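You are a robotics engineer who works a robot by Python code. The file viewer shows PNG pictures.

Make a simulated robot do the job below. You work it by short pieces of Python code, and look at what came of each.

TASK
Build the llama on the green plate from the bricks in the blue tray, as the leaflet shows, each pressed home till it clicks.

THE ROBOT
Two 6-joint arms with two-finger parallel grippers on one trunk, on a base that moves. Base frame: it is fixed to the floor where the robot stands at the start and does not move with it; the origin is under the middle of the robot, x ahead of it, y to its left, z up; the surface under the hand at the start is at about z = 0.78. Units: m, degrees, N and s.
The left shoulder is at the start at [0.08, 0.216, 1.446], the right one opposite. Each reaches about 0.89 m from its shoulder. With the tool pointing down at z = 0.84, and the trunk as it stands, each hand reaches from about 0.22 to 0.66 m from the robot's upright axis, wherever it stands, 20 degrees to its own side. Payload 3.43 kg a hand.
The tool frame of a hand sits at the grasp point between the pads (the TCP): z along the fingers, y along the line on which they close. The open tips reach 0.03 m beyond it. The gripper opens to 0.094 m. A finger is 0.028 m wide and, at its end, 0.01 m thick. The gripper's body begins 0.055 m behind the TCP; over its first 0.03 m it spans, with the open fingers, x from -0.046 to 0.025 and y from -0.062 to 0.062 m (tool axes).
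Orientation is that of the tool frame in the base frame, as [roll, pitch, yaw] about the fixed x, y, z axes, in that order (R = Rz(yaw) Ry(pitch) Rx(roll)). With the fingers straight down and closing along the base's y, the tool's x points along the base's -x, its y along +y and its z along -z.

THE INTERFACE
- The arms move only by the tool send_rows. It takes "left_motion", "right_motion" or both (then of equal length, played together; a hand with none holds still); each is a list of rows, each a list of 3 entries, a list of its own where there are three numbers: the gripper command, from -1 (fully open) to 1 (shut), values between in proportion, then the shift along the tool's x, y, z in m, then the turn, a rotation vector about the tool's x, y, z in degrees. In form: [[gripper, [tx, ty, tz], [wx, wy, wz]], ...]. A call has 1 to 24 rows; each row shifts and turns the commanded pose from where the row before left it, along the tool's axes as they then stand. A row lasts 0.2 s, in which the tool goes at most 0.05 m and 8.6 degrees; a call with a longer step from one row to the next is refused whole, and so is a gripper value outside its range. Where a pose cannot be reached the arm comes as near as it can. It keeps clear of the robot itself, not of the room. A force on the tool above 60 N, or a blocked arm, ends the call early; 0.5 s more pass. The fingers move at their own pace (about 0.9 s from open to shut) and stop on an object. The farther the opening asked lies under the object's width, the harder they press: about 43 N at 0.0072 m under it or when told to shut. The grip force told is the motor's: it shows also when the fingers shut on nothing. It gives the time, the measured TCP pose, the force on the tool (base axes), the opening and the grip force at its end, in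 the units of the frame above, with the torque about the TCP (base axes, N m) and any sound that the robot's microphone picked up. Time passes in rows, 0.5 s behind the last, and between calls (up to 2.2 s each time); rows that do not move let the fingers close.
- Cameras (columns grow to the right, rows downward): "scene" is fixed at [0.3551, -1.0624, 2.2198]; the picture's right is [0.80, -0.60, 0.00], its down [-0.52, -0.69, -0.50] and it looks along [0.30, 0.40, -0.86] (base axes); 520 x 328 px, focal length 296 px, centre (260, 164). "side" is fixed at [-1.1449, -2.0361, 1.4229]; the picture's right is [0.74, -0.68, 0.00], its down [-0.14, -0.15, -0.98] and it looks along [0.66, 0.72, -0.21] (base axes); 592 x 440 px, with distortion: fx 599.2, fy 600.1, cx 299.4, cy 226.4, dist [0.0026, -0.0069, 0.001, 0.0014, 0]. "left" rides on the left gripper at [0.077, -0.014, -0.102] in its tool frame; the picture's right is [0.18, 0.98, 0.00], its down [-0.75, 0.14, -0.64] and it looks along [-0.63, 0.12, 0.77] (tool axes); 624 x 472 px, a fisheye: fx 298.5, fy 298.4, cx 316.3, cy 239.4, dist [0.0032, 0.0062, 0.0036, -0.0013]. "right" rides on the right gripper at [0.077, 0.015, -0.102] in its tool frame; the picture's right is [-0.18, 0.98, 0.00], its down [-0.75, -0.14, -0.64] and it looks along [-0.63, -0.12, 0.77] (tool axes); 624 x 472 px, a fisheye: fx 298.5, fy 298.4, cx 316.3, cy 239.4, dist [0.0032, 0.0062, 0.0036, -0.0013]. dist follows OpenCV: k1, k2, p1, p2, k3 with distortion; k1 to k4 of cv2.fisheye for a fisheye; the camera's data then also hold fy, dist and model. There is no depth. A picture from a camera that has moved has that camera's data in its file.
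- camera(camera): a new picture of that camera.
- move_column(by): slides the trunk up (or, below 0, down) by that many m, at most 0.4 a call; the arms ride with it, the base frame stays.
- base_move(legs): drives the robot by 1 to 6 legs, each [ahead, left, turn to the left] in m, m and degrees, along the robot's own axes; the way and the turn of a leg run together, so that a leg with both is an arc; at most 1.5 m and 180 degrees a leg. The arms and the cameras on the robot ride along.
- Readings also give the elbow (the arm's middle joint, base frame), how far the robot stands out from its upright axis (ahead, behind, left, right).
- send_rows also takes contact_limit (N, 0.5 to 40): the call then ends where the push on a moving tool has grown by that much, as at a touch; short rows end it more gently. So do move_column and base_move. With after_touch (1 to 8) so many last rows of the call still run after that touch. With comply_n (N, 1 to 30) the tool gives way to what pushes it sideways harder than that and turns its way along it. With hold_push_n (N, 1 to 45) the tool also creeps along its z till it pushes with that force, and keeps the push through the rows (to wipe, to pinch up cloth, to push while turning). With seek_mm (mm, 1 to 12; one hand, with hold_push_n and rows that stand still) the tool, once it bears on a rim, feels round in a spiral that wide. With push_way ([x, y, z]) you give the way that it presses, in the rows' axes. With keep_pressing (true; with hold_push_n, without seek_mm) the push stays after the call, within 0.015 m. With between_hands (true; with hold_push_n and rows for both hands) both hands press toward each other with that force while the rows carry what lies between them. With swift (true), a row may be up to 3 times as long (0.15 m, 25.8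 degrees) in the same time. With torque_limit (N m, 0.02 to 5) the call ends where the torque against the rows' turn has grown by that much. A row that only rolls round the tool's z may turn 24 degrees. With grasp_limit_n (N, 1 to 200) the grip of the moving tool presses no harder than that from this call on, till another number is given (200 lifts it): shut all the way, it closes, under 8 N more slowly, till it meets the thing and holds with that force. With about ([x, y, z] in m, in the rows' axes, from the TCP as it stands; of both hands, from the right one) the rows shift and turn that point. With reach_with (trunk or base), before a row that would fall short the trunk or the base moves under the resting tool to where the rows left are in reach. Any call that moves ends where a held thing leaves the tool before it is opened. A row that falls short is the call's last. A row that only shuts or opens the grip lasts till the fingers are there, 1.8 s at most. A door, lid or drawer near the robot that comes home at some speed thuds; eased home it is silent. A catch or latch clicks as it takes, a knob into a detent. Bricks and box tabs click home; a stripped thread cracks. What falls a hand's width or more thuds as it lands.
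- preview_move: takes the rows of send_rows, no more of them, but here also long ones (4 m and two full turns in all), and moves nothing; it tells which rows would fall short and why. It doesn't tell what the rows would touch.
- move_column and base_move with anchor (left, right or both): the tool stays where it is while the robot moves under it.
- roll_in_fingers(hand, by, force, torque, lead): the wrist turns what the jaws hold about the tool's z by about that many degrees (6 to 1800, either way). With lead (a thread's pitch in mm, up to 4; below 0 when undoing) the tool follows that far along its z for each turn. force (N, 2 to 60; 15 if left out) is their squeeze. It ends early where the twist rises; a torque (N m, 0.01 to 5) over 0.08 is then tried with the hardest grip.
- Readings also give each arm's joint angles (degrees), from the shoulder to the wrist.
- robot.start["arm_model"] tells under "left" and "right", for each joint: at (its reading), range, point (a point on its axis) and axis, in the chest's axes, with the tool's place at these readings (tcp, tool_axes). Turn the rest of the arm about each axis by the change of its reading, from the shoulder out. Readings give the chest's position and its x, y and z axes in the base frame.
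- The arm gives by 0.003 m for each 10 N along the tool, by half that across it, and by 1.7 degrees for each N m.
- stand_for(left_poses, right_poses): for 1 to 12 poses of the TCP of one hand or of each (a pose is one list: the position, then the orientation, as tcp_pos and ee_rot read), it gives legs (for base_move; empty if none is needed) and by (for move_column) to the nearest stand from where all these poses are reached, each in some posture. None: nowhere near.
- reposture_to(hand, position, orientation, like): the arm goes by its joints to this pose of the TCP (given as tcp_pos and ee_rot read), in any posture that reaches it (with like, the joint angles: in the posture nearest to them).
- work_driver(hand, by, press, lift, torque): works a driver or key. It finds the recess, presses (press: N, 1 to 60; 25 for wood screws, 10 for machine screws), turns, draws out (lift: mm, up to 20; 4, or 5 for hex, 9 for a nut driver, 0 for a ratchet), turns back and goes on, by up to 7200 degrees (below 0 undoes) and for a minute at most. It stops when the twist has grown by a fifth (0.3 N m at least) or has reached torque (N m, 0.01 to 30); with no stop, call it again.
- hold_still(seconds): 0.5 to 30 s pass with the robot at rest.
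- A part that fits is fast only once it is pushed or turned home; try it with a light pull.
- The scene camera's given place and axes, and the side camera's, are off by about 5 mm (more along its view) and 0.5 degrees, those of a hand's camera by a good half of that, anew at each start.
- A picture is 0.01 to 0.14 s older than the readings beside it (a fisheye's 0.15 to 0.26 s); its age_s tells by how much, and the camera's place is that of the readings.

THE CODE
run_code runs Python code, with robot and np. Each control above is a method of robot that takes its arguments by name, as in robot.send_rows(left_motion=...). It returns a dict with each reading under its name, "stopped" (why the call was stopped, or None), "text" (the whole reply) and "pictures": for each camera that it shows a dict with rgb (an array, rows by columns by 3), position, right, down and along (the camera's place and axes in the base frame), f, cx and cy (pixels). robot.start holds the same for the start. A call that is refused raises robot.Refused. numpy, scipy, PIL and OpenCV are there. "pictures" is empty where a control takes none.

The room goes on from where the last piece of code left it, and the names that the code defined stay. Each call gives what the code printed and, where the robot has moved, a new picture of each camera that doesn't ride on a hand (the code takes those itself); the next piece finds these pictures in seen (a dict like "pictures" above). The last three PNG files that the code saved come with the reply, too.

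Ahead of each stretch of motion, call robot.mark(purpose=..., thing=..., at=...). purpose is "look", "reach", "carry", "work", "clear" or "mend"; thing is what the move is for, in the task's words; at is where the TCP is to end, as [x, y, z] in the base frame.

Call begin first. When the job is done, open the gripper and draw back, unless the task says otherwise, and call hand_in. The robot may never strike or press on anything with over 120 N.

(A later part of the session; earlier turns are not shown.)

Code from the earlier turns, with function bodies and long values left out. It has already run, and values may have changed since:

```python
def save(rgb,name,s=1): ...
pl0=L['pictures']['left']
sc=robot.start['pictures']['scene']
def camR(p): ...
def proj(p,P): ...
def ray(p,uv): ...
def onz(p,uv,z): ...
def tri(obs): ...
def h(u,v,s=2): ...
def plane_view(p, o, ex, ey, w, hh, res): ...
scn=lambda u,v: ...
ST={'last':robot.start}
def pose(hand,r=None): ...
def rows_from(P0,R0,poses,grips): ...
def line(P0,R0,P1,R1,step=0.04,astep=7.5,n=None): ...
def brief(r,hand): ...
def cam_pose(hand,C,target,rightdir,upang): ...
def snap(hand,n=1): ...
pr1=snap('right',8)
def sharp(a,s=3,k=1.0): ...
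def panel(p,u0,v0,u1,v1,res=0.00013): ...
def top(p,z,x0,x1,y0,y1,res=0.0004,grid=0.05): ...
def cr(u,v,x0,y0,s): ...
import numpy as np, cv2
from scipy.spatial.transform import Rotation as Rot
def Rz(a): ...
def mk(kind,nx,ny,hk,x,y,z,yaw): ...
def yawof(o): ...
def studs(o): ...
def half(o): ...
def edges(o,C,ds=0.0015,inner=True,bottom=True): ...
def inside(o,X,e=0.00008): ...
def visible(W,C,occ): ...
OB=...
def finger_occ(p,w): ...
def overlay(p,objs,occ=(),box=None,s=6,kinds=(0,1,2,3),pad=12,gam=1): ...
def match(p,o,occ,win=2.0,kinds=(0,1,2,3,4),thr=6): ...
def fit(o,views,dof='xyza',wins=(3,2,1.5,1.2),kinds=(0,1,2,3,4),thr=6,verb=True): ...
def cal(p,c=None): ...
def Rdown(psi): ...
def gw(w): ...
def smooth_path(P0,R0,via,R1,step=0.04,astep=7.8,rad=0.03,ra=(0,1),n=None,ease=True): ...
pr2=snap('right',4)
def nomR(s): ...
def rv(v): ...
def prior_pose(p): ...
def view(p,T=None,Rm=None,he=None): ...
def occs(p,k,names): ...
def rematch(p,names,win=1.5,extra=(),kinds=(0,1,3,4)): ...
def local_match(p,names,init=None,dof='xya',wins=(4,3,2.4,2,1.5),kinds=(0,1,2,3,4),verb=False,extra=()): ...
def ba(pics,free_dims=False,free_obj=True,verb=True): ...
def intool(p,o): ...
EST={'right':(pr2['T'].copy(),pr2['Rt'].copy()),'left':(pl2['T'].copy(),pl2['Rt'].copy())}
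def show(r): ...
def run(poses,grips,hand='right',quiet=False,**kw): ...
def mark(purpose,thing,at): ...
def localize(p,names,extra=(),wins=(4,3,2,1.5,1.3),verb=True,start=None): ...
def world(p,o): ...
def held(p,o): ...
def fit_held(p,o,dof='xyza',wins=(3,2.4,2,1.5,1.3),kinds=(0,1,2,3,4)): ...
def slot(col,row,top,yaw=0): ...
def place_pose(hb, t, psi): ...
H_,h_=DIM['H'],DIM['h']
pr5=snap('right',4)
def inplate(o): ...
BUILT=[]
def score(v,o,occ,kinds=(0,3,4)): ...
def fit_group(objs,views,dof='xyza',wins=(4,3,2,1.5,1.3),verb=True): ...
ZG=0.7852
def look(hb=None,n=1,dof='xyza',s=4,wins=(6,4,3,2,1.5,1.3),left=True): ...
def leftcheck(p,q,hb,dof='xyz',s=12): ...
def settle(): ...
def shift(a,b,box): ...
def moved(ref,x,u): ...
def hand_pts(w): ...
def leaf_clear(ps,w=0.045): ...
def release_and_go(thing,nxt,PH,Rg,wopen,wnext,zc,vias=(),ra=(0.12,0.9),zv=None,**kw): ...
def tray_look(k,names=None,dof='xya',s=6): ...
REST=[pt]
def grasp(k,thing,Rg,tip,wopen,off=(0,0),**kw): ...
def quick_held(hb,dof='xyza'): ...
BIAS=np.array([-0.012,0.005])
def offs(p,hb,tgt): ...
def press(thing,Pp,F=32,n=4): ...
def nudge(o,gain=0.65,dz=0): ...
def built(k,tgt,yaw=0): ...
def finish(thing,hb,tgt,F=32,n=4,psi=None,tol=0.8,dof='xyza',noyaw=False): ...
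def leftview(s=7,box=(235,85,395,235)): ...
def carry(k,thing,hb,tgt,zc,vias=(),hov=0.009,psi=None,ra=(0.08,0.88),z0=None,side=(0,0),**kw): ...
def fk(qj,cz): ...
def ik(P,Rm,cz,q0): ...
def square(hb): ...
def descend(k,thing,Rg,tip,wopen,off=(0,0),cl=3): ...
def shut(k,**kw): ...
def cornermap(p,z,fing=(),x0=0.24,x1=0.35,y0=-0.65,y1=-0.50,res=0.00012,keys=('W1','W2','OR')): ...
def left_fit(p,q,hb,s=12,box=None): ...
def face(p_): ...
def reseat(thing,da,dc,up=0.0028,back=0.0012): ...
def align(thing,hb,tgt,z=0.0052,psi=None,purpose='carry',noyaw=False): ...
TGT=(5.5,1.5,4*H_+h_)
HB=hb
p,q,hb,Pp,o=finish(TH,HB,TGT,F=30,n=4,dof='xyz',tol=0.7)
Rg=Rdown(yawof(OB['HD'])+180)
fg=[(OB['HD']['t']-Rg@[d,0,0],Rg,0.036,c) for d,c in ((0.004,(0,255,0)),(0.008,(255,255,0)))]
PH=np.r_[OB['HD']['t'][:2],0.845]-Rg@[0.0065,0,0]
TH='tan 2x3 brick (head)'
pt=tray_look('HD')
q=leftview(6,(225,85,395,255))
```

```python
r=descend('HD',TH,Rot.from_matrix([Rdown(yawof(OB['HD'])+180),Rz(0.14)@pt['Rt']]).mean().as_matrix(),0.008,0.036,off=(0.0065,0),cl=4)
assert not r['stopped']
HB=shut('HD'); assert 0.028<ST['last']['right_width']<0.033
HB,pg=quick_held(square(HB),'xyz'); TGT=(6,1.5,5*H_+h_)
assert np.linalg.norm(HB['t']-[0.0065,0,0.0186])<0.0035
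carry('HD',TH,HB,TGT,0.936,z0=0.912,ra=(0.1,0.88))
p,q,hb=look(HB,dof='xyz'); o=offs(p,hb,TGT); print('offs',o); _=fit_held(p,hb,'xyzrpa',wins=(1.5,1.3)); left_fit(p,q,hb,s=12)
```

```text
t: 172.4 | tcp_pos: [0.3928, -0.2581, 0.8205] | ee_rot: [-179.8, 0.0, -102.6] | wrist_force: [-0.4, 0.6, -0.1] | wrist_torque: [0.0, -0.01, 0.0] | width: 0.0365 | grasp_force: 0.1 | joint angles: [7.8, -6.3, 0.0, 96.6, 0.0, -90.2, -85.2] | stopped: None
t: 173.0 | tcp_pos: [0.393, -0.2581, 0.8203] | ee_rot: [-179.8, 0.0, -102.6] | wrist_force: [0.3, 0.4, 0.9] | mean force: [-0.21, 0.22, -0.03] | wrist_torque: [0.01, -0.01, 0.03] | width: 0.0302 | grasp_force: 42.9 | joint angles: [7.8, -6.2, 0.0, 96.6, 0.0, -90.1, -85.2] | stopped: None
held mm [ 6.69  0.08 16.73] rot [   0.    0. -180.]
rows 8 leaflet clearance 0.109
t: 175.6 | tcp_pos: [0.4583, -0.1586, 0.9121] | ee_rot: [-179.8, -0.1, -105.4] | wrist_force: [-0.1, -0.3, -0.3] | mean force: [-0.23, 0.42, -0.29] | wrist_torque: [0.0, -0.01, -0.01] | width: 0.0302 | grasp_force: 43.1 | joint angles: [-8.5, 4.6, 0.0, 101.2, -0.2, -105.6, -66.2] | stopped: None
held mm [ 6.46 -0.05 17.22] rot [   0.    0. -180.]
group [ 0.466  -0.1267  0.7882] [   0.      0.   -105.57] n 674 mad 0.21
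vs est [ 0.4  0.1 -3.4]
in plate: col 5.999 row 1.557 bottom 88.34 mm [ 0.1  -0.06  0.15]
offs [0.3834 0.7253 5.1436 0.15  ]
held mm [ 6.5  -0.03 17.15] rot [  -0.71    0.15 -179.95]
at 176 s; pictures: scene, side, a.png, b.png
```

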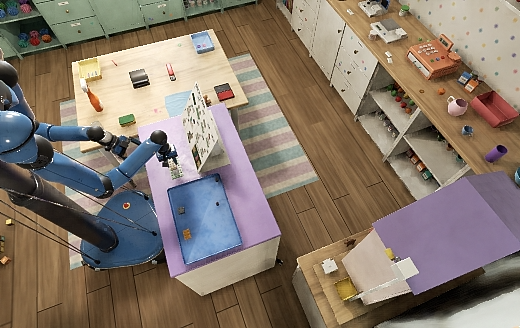

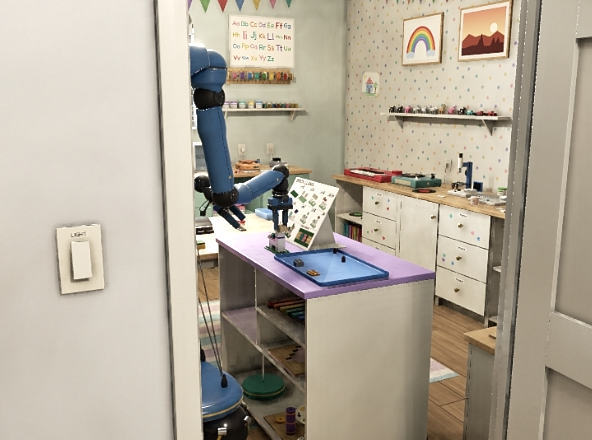

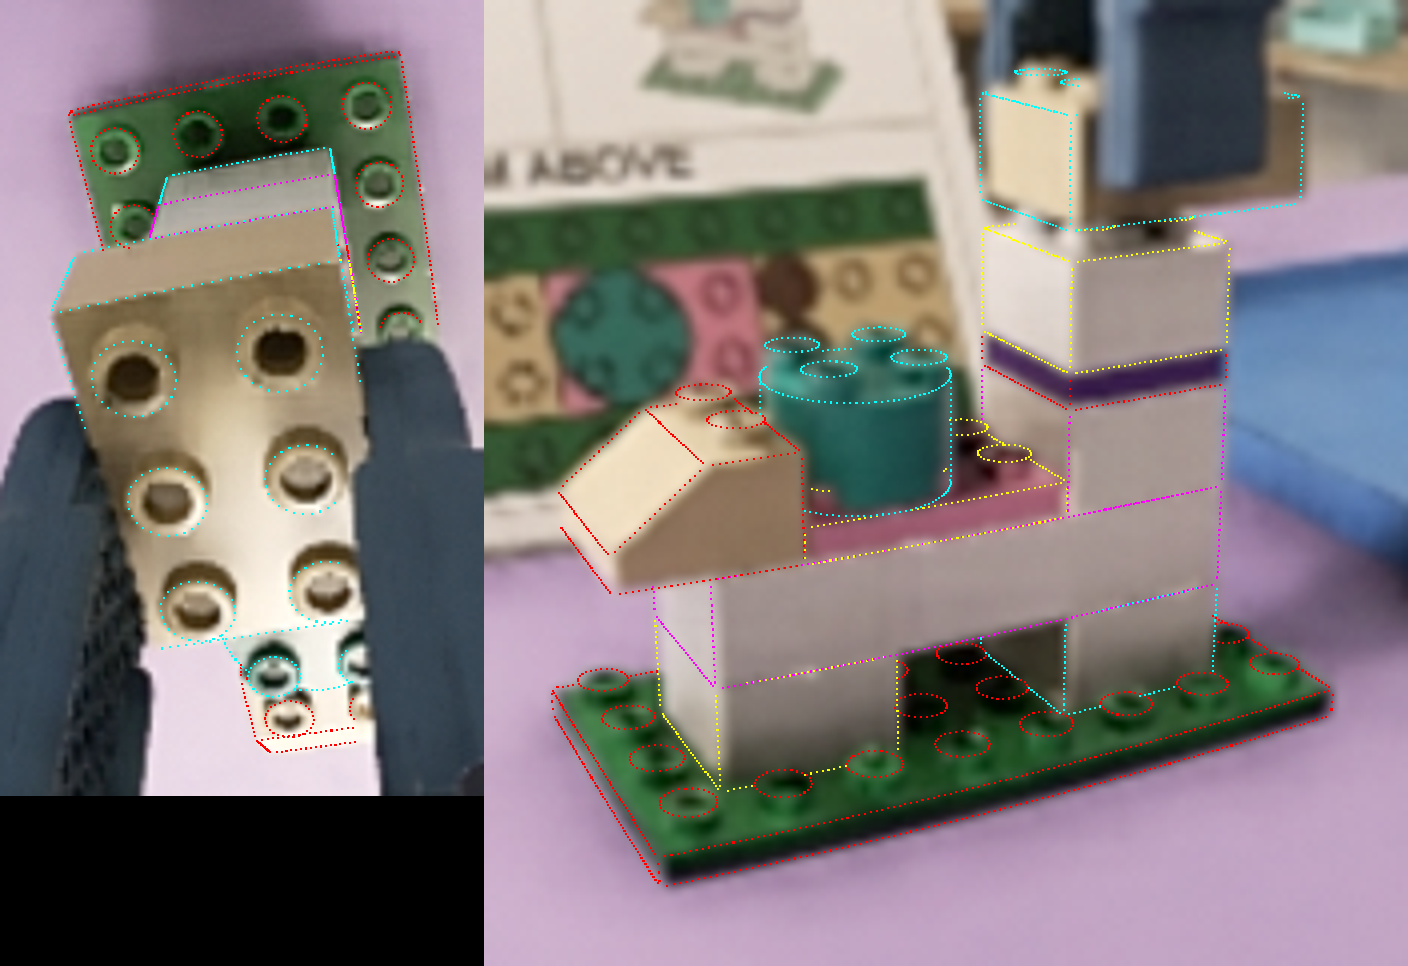

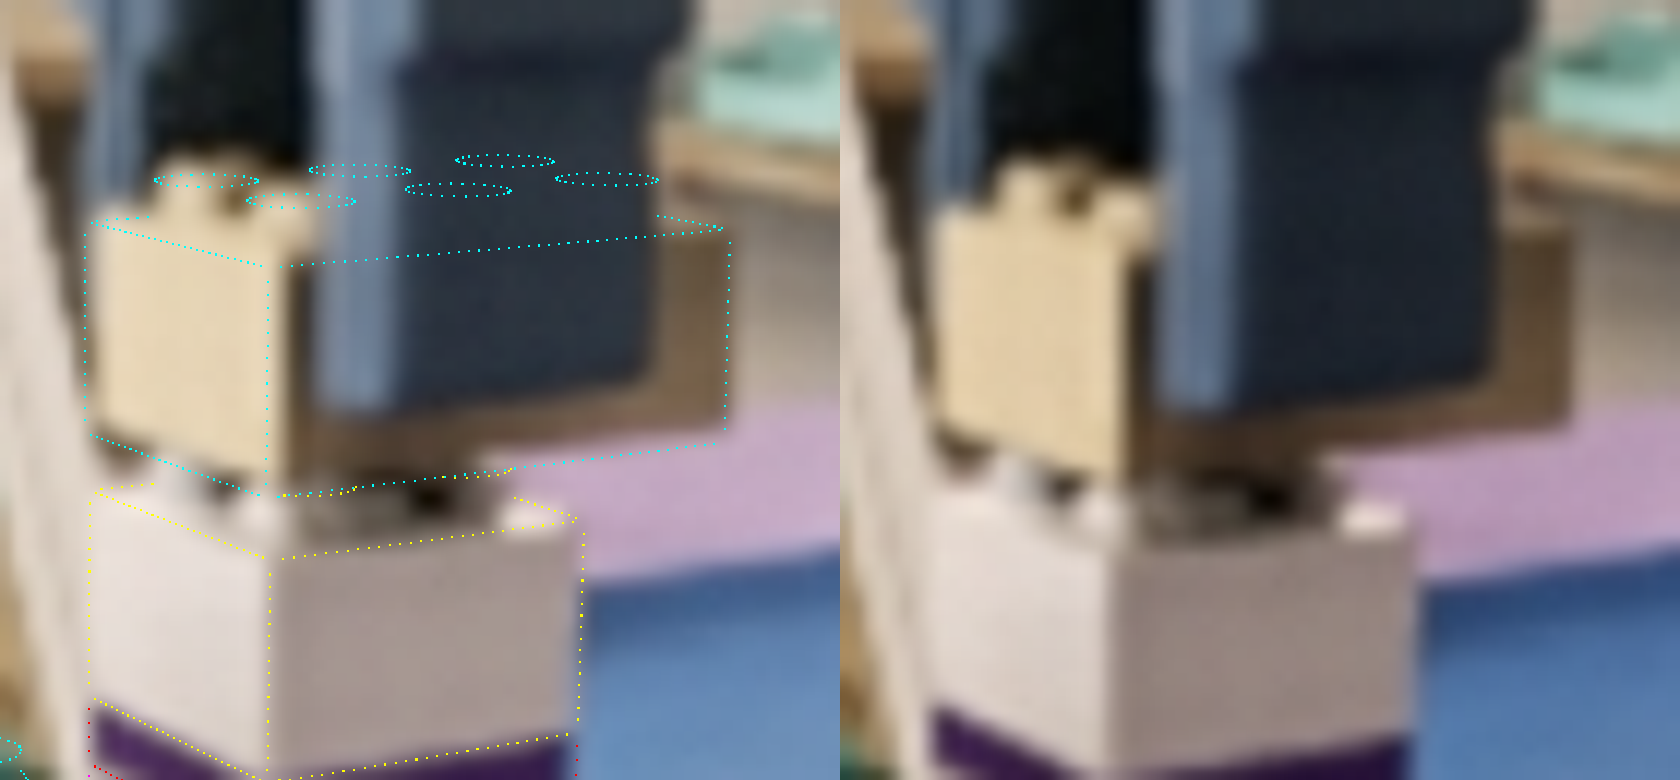

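```python
HB=hb; BIAS[:]=[-0.04,0.012]; Pp=EST['right'][0]-[0,0,0.0055]
mark('carry',TH,Pp); nudge(np.array([0.6,0.7]),0.9,dz=-0.5); print(settle()['right_mean force'])
p,q,hb=look(HB,dof=None); o=offs(p,hb,TGT); print('offs',o)
if np.hypot(*o[:2])<0.75:
    if np.hypot(*o[:2])>0.4: mark('work',TH,Pp); nudge(o,0.6)
    print('click',press(TH,Pp,30,4)); p,q,hb=look(HB,dof=None); print('offs',offs(p,hb,TGT))
left_fit(p,q,HB,s=12)
```

```text
[0.16, 0.36, -0.21]
group [ 0.4661 -0.1266  0.7866] [   0.     0.  -105.6] n 671 mad 0.21
vs est [ 0.4 -0.3 -0. ]
in plate: col 5.985 row 1.543 bottom 87.80 mm [ 0.15 -0.08  0.2 ]
offs [0.3997 0.5018 4.6043 0.2   ]
t: 178.2 | tcp_pos: [0.4588, -0.1565, 0.9059] | ee_rot: [-179.5, 0.1, -105.3] | wrist_force: [-0.7, -2.2, 25.3] | mean force: [-1.1, -0.71, 13.64] | wrist_torque: [-0.01, 0.18, 0.02] | width: 0.0302 | grasp_force: 43.0 | joint angles: [-8.6, 4.7, 0.0, 99.6, -0.1, -104.0, -66.1] | heard: click | stopped: None
t: 179.1 | tcp_pos: [0.4589, -0.1567, 0.906] | ee_rot: [-179.6, -0.1, -105.4] | wrist_force: [0.2, -0.5, -0.4] | mean force: [-1.06, -0.41, 8.13] | wrist_torque: [0.03, -0.08, 0.01] | width: 0.0302 | grasp_force: 42.1 | joint angles: [-8.7, 4.4, 0.0, 100.2, -0.2, -104.4, -66.0] | stopped: None
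click True
group [ 0.467  -0.1246  0.7813] [   0.      0.   -104.39] n 625 mad 0.39
vs est [-0.  -0.3  4.1]
in plate: col 5.996 row 1.523 bottom 88.46 mm [ 0.4  -0.09 -1.02]
offs [ 0.5828  0.1748  5.2562 -1.02  ]
at 179 s; pictures: scene, side, a.png, b.png
```

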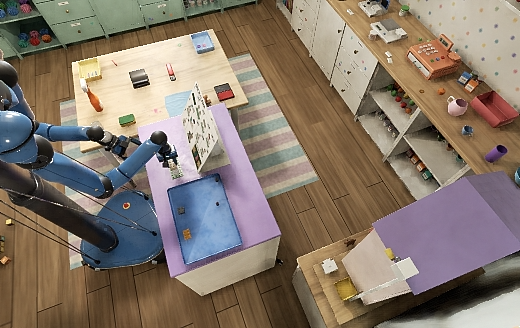

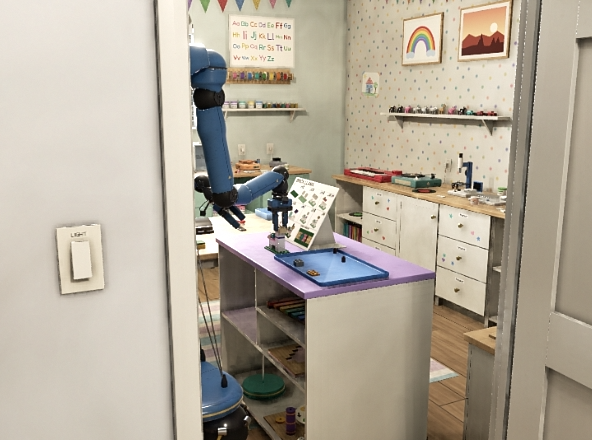

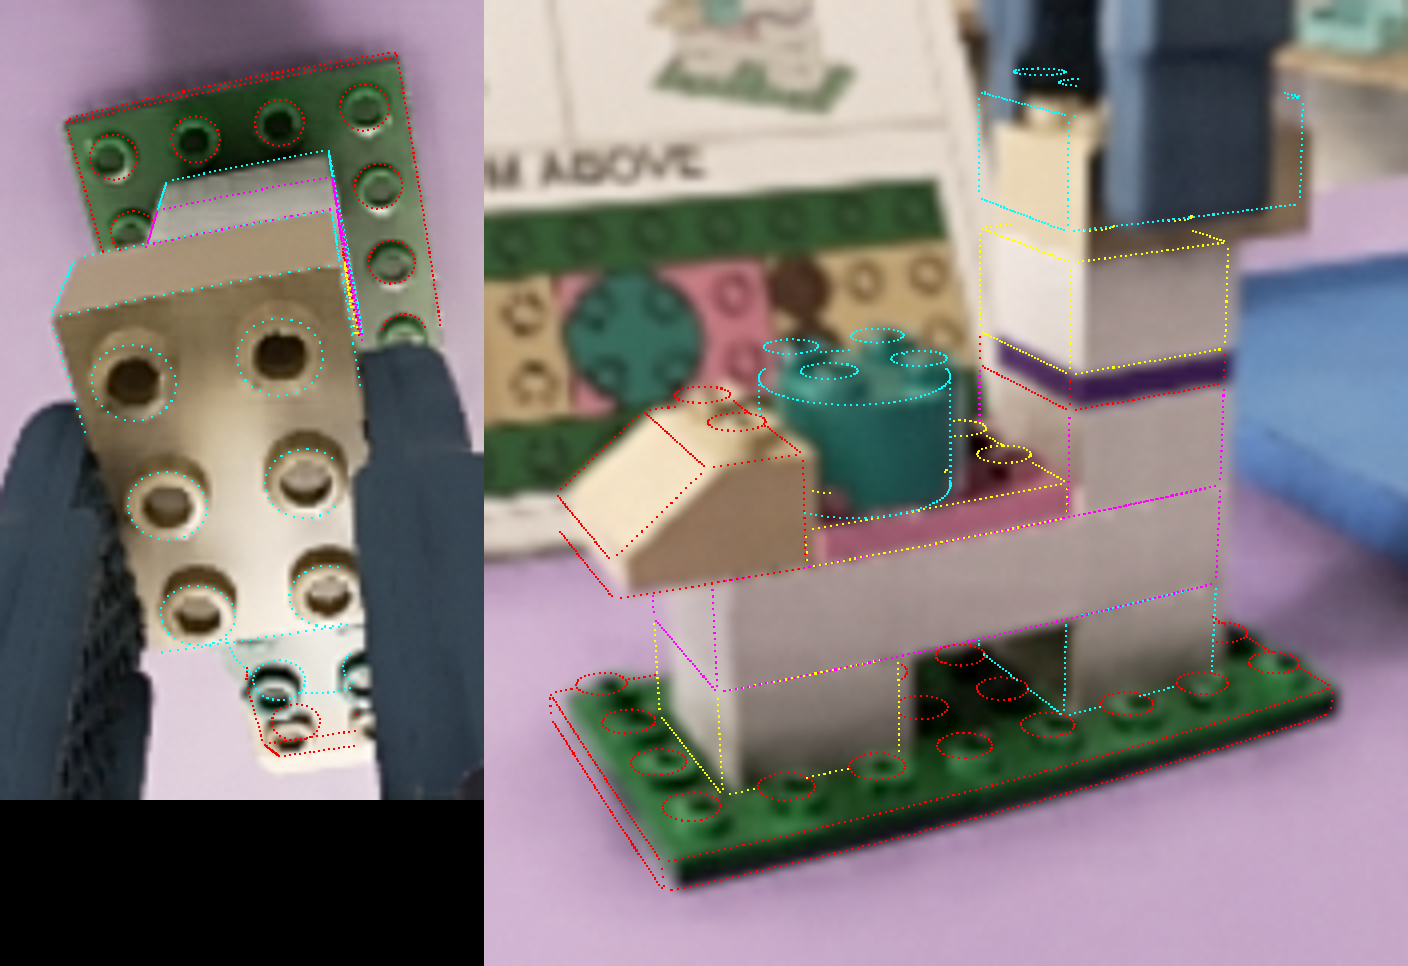

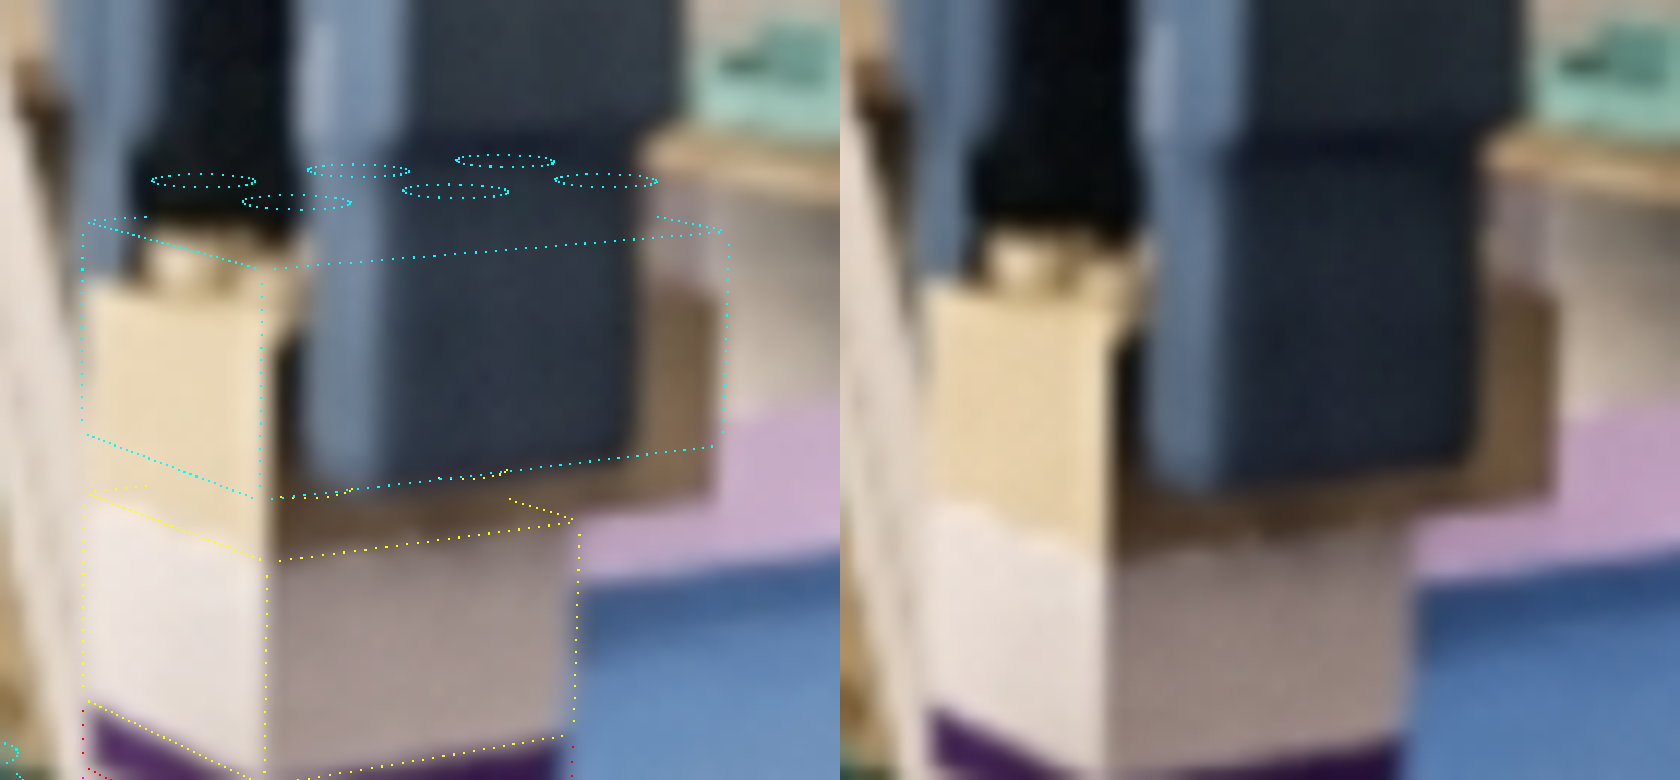

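```python
def move_build(t,yaw):
    G=OB['G']; Rr=Rz(yaw-yawof(G)); c=G['t'].copy()
    for k in ['G']+BUILT: OB[k]=dict(OB[k],t=Rr@(OB[k]['t']-c)+np.array(t),R=Rr@OB[k]['R'])
move_build([0.4665,-0.1262,ZG],-105.45); EST['right']=(pose('right')[0]-[0,0,0.003],pose('right')[1])
p,q,hb=look(HB,dof=None,wins=(3,2.4,2.4,2,1.5,1.3)); print('offs',offs(p,hb,TGT))
v0=view(pr1,np.zeros(3),np.eye(3))
print('rail',onz(v0,[h(266,597),h(962,514)],-0.055))
for uv in [h(224,712),h(1022,668),h(171,888),h(1098,900)]:
    d=ray(v0,uv)[0]; print(v0['position']+d*(0.025-v0['position'][0])/d[0])
x=REST[3]; A=tri([(view(x),cr(1338,362,60,0,3)),(view(pl0),h(292,320)),(view(pr5),h(191,69))]); print('leaflet corner',A)
B=tri([(view(pl0),h(115,803)),(view(pr1),h(1085,843)),(sc,scn(538,345))]); print('top',B)
for x in REST: 
    u_=proj(view(x),OB['E2']['t']); print(u_.round(),end=' ')
fg=[(OB['E2']['t']-Rdown(a)@[d,0,0],Rdown(a),0.022,c) for a,d,c in ((-15.5,-0.003,(0,255,0)),(75,0,(255,255,0)))]
save(np.hstack([cornermap(x,z,fg,0.56,0.665,-0.39,-0.28,0.00015,keys=('E2',)) for x,z in ((pl0,0.7965),(pl0,0.7835))]),'b.png')
save(q['rgb'][::-1,::-1],'l.png',2)
```

```text
group [ 0.4672 -0.1256  0.7858] [   0.      0.   -105.12] n 625 mad 0.25
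vs est [-0.  -0.3  1. ]
in plate: col 5.943 row 1.529 bottom 82.41 mm [ 0.4  -0.09 -0.29]
offs [-0.2725  0.2741 -0.7856 -0.29  ]
rail [[ 0.0224 -0.0498 -0.055 ]
 [ 0.0221  0.0486 -0.055 ]]
[ 0.025  -0.0448 -0.0768]
[ 0.025   0.0452 -0.0789]
[ 0.025  -0.0433 -0.1004]
[ 0.025   0.0446 -0.1022]
leaflet corner (array([ 0.5485, -0.2345,  0.7827]), [array([0.3864, 0.8355]), array([ 0.1171, -0.2574]), array([ 0.2386, -0.4889])])
top (array([ 0.6889, -0.2749,  1.0439]), [array([-0.1582, -0.526 ]), array([-1.0709, -0.0176]), array([-0.2894, -0.2915])])
[301. 286.] [247. 384.] [ 377. -225.] [397. 253.] [335. 313.] [472. 379.] [543. 318.] [510. 371.] [ 35. 209.]
at 179 s; pictures: a.png, b.png, l.png
```

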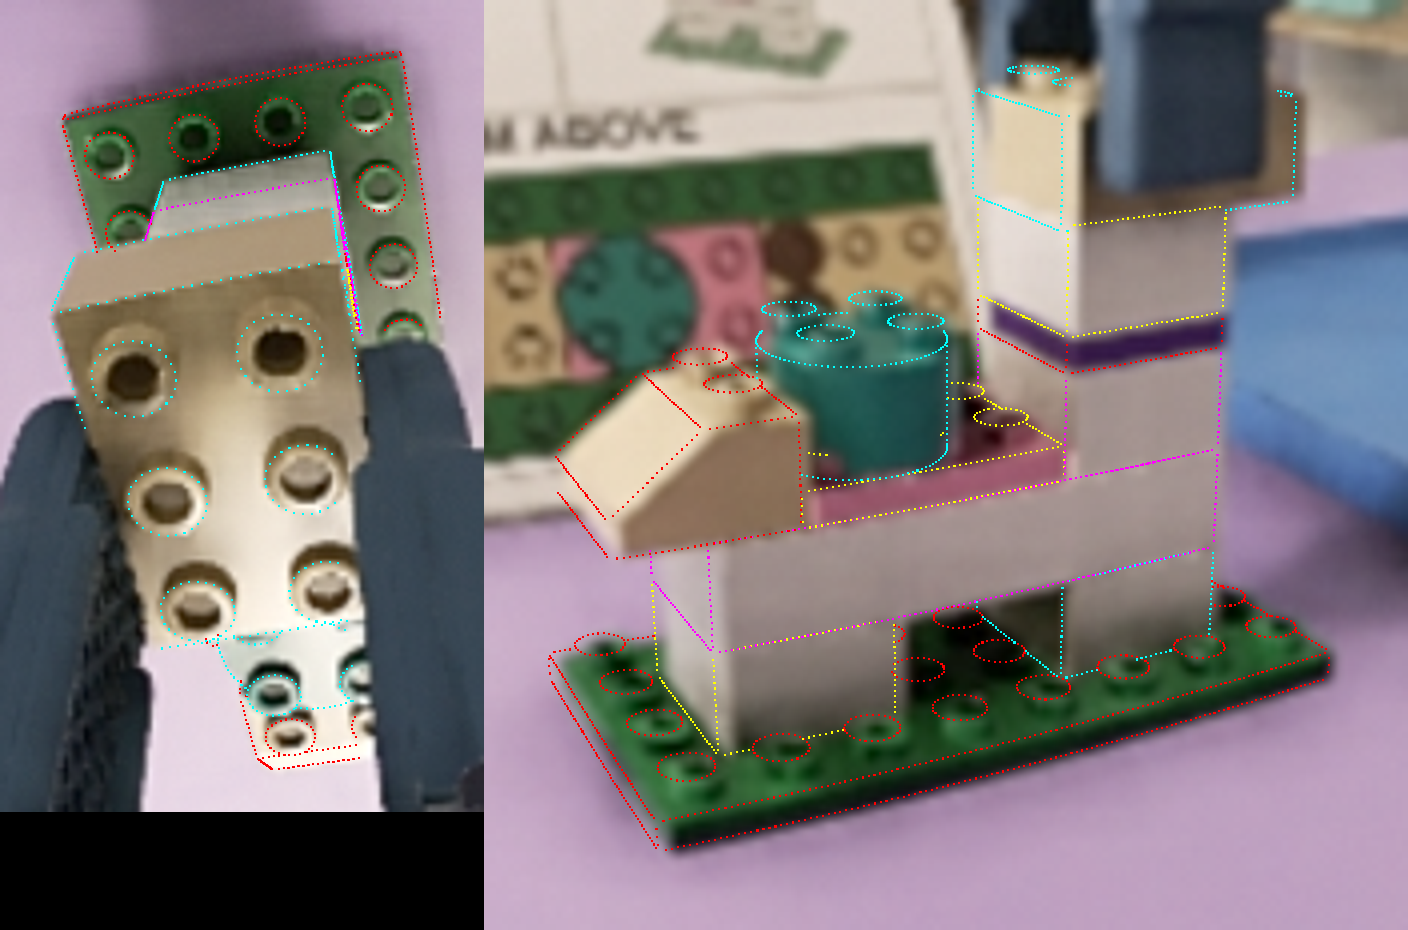

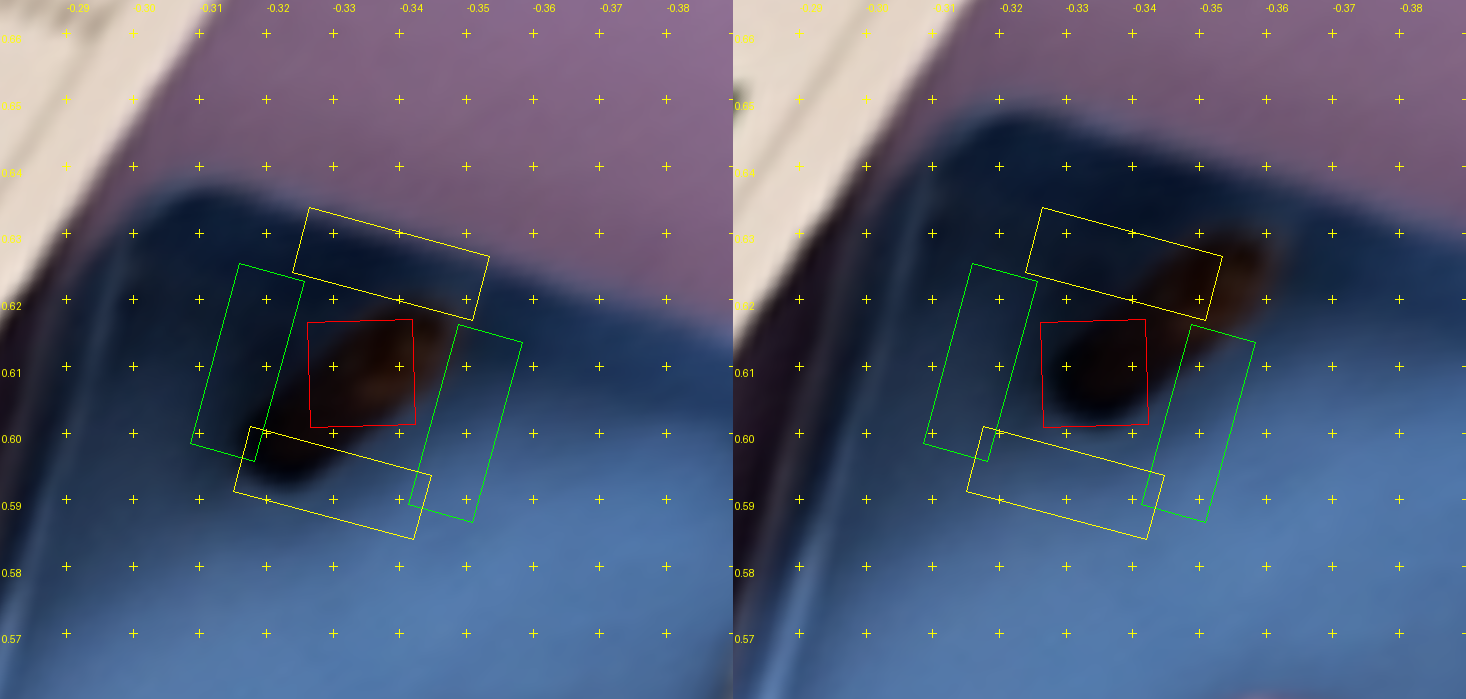

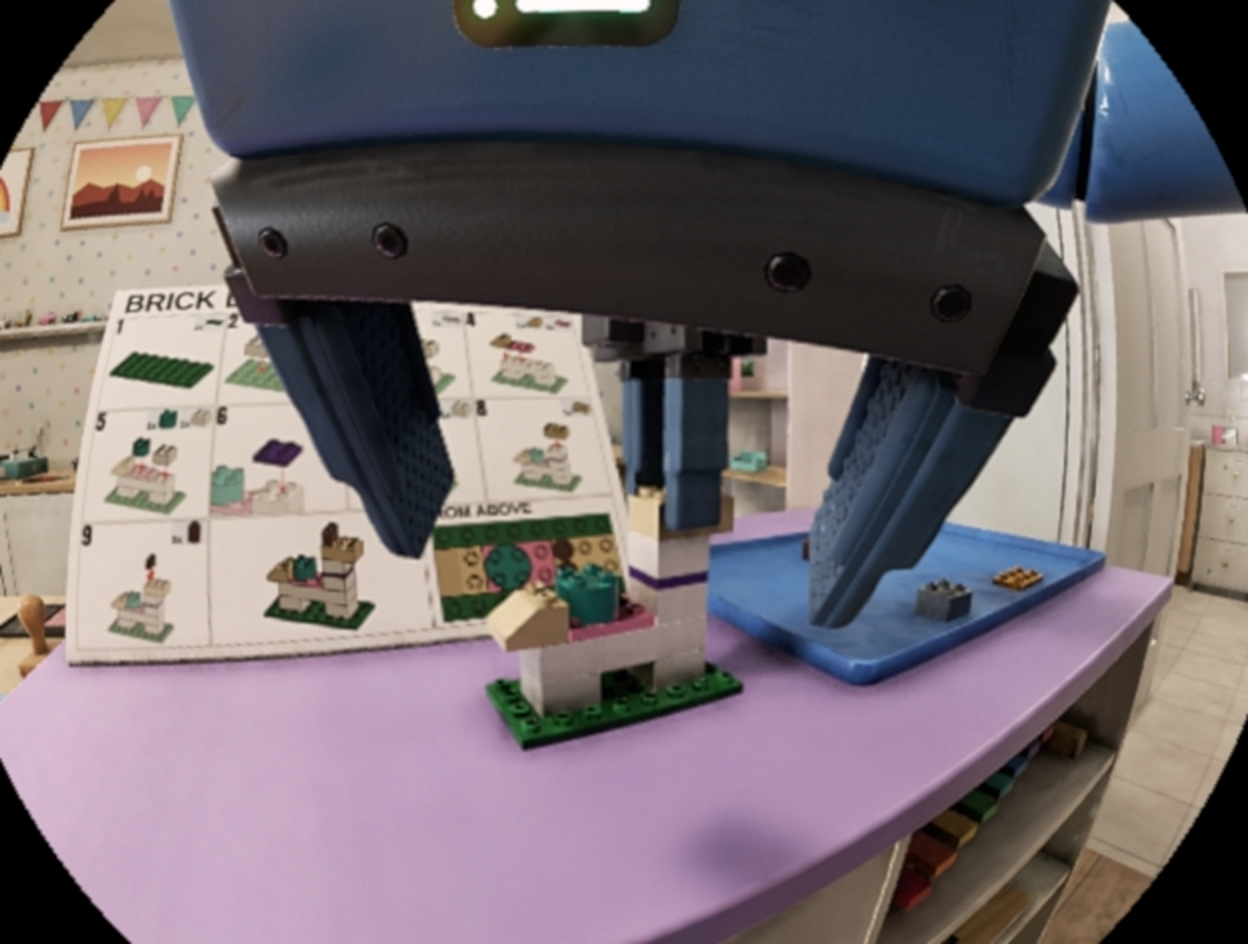

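```python
built('HD',TGT); ref=q; P,Rm=EST['right']
mark('work',TH,P+[0,0,0.003]); r=run([(P+[0,0,0.003],Rm)],1,contact_limit=4); print(settle()['right_mean force'])
q=snap('left',2); print('bg',shift(ref,q,(420,120,520,200)),'plate tail',shift(ref,q,(335,92,385,125)),'plate head',shift(ref,q,(248,115,285,140)),'tail',shift(ref,q,(342,150,372,175)),'head',shift(ref,q,(282,198,310,226)))
if not r['stopped']: r=run([(P,Rm)],1,contact_limit=4)
```

```text
t: 179.8 | tcp_pos: [0.4591, -0.1583, 0.909] | ee_rot: [-179.7, -0.2, -105.4] | wrist_force: [-0.2, 0.1, -1.3] | wrist_torque: [-0.01, 0.0, -0.01] | width: 0.0302 | grasp_force: 43.4 | joint angles: [-8.7, 4.5, 0.0, 100.6, -0.2, -105.1, -66.0] | stopped: None
[-0.05, -0.1, -1.24]
bg [0.1  0.06] plate tail [-0.68  1.76] plate head [-1.11  1.92] tail [-0.7   2.83] head [-0.54  2.9 ]
t: 180.9 | tcp_pos: [0.4572, -0.1591, 0.9061] | ee_rot: [-179.7, -0.1, -105.4] | wrist_force: [0.5, 0.5, -1.1] | wrist_torque: [-0.03, 0.04, -0.03] | width: 0.0302 | grasp_force: 43.6 | joint angles: [-8.8, 4.4, 0.0, 100.4, -0.2, -104.6, -65.9] | stopped: None
at 181 s; pictures: scene, side
```

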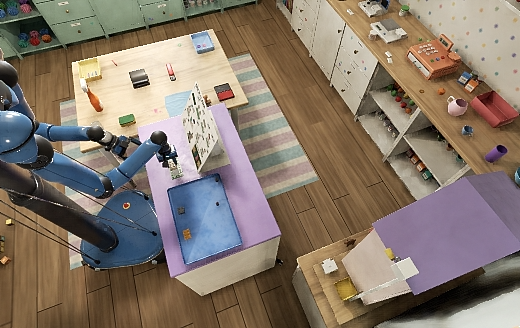

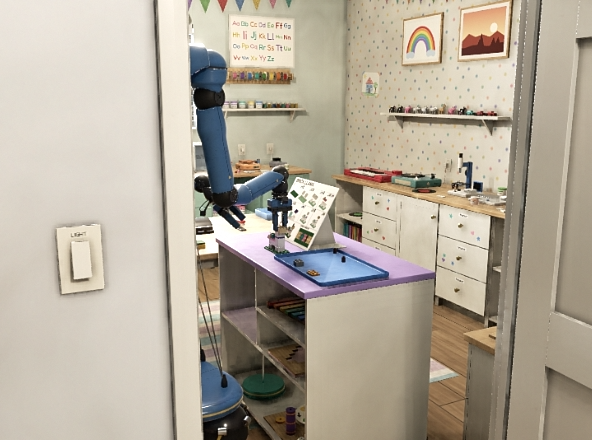

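```python
def hand_pts(w):
    P=[[x,s*(w/2+0.012),0.03] for x in (-.014,.014) for s in (1,-1)]+[[x,s*(w/2+0.02),-0.005] for x in (-.014,.014) for s in (1,-1)]
    P+=[[x,y,z] for x in (-.05,-.03,-.012,.008,.028) for y in (-.053,-.03,0,.03,.053) for z in (-.055,-.075,-.095,-.115,-.135)]
    P+=[[x,y,z] for x in (.06,.11) for y in (-.015,.045) for z in (-.085,-.14)]+[[.055*np.cos(a),.055*np.sin(a),z] for a in np.arange(8)*np.pi/4 for z in (-.17,-.21,-.25)]
    return np.array(P)
P,Rm=EST['right']; run([(P-[0,0,0.0007],Rm)],1,quiet=True); EST['right']=(pose('right')[0]-[0,0,0.0015],Rot.from_matrix([Rm,Rdown(74.6)]).mean().as_matrix())
Rg=Rdown(-15.5); PH=np.r_[OB['E2']['t'][:2],0.847]-Rg@[-0.003,0,0]
print(ik(PH-[0,0,0.03],Rg,1.4255,[15,30,0,50,0,-80,0]))
release_and_go(TH,'brown round brick (far ear)',PH,Rg,0.040,0.024,0.94,vias=[[0.47,-0.28,0.93],[0.535,-0.335,0.895]],ra=(0.1,0.68),zv=0.868)
TH='brown round brick (far ear)'
pt=snap('right',4); pt['w']=ST['last']['right_width']; view(pt); save(pt['rgb'],'r.png',2); q=leftview(6,(225,85,395,255))
```

```text
[ 12.6382  38.0212   0.      32.4311   0.0095 -70.4695   2.8639]
rows 17 leaflet clearance 0.026
t: 186.6 | tcp_pos: [0.6051, -0.3343, 0.8477] | ee_rot: [179.9, -0.1, 164.3] | wrist_force: [0.0, 0.7, -0.1] | mean force: [0.11, -0.11, 0.16] | wrist_torque: [0.01, -0.01, -0.01] | width: 0.0244 | grasp_force: 0.0 | joint angles: [12.6, 33.5, 0.0, 46.7, 0.0, -80.3, 3.1] | stopped: None
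at 187 s; pictures: scene, side, r.png, l.png
```

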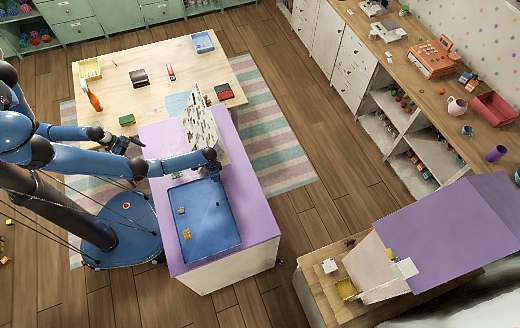

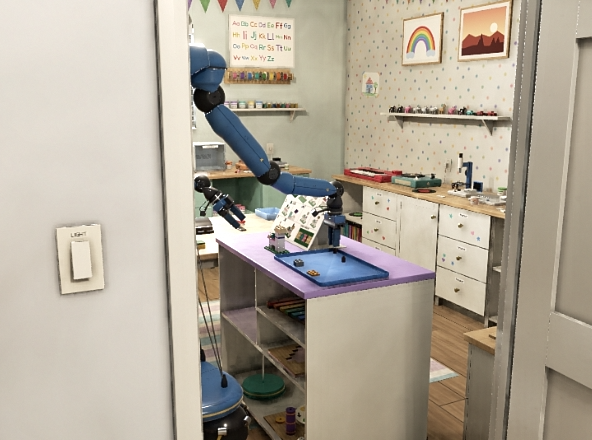

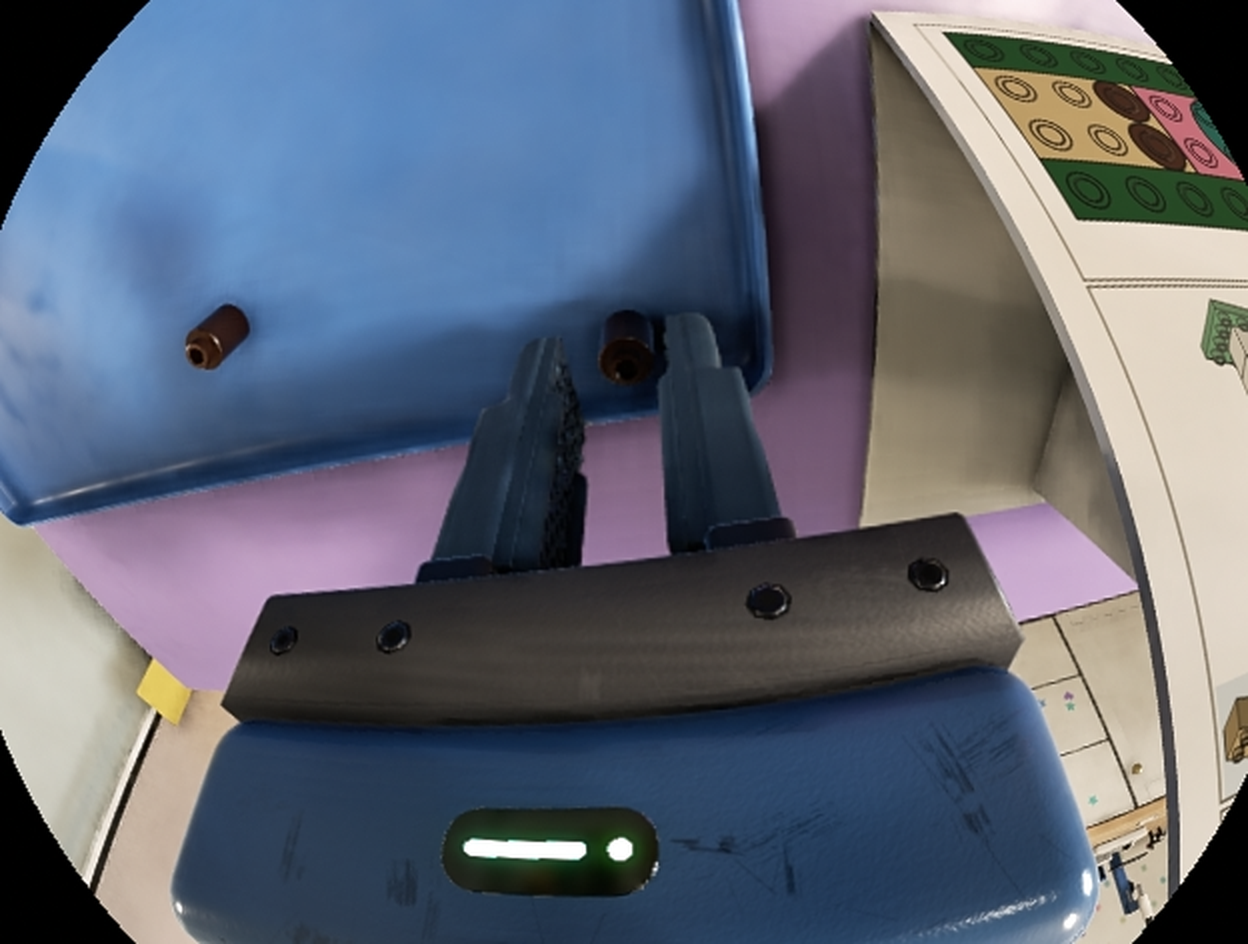

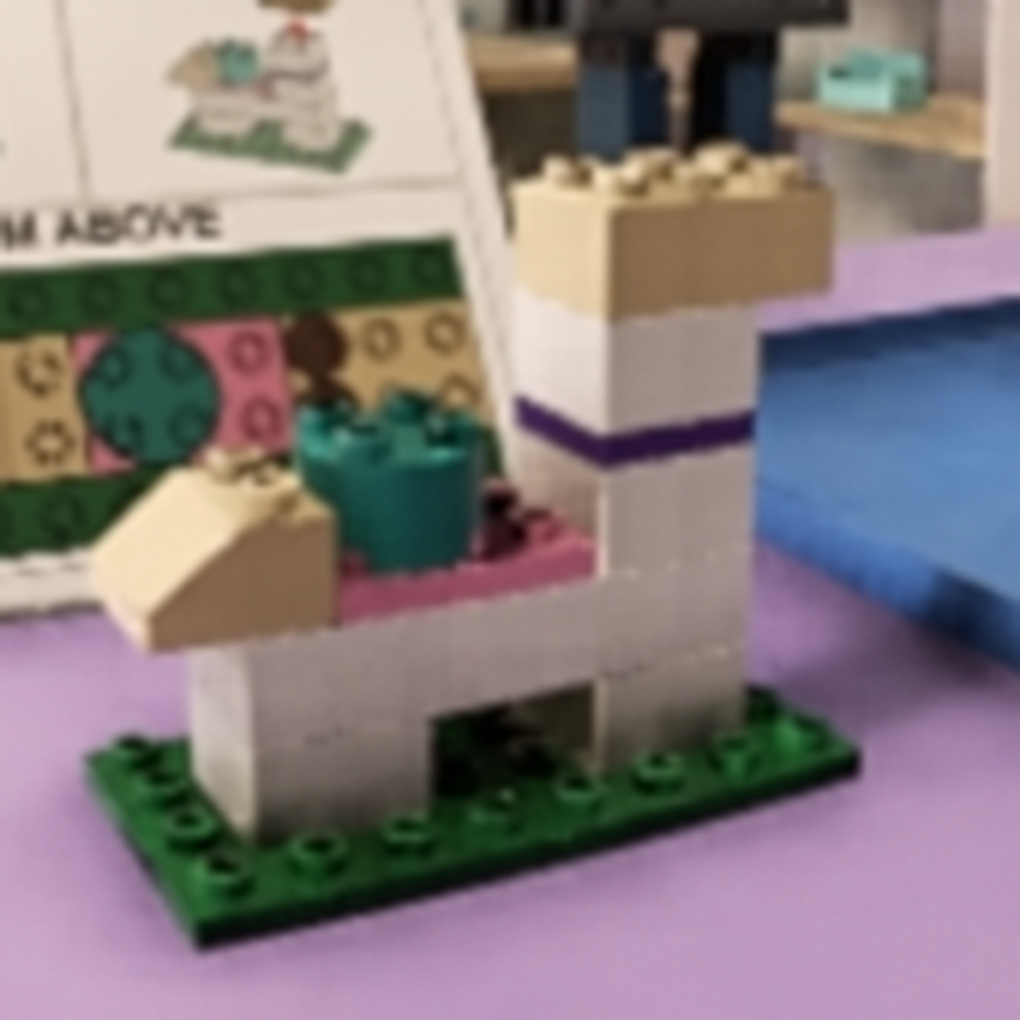

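```python
E2old=dict(OB['E2']); ESTold=EST['right']
pt=tray_look('E2',['E2','E1'],dof='xy')
print(EST['right'][0], pose('right')[0], OB['E2']['t'])
print(Rot.from_matrix(EST['right'][1]).as_euler('xyz',degrees=True))
save(pt['rgb'],'r.png',2)
```

```text
['E2', 'E1']
loc right [ 0.6044 -0.3332  0.8472] [179.87  -0.1  164.29] vs read [-0.2 -0.3 -0.3] [ 0.02 -0.01 -0.  ] vs est [-1.7  0.2  0.2] n 153 mad 0.33
t [ 0.609  -0.3341  0.8022] rpy [  0.    0.  -88.4] n 62 mad 0.25
moved mm [0.1 0.1 0. ] in tool [-4.8  0.3 45. ]
[ 0.6044 -0.3332  0.8472] [ 0.6051 -0.3343  0.8477] [ 0.609  -0.3341  0.8022]
[179.8706  -0.0992 164.2914]
at 187 s; pictures: a.png, r.png
```

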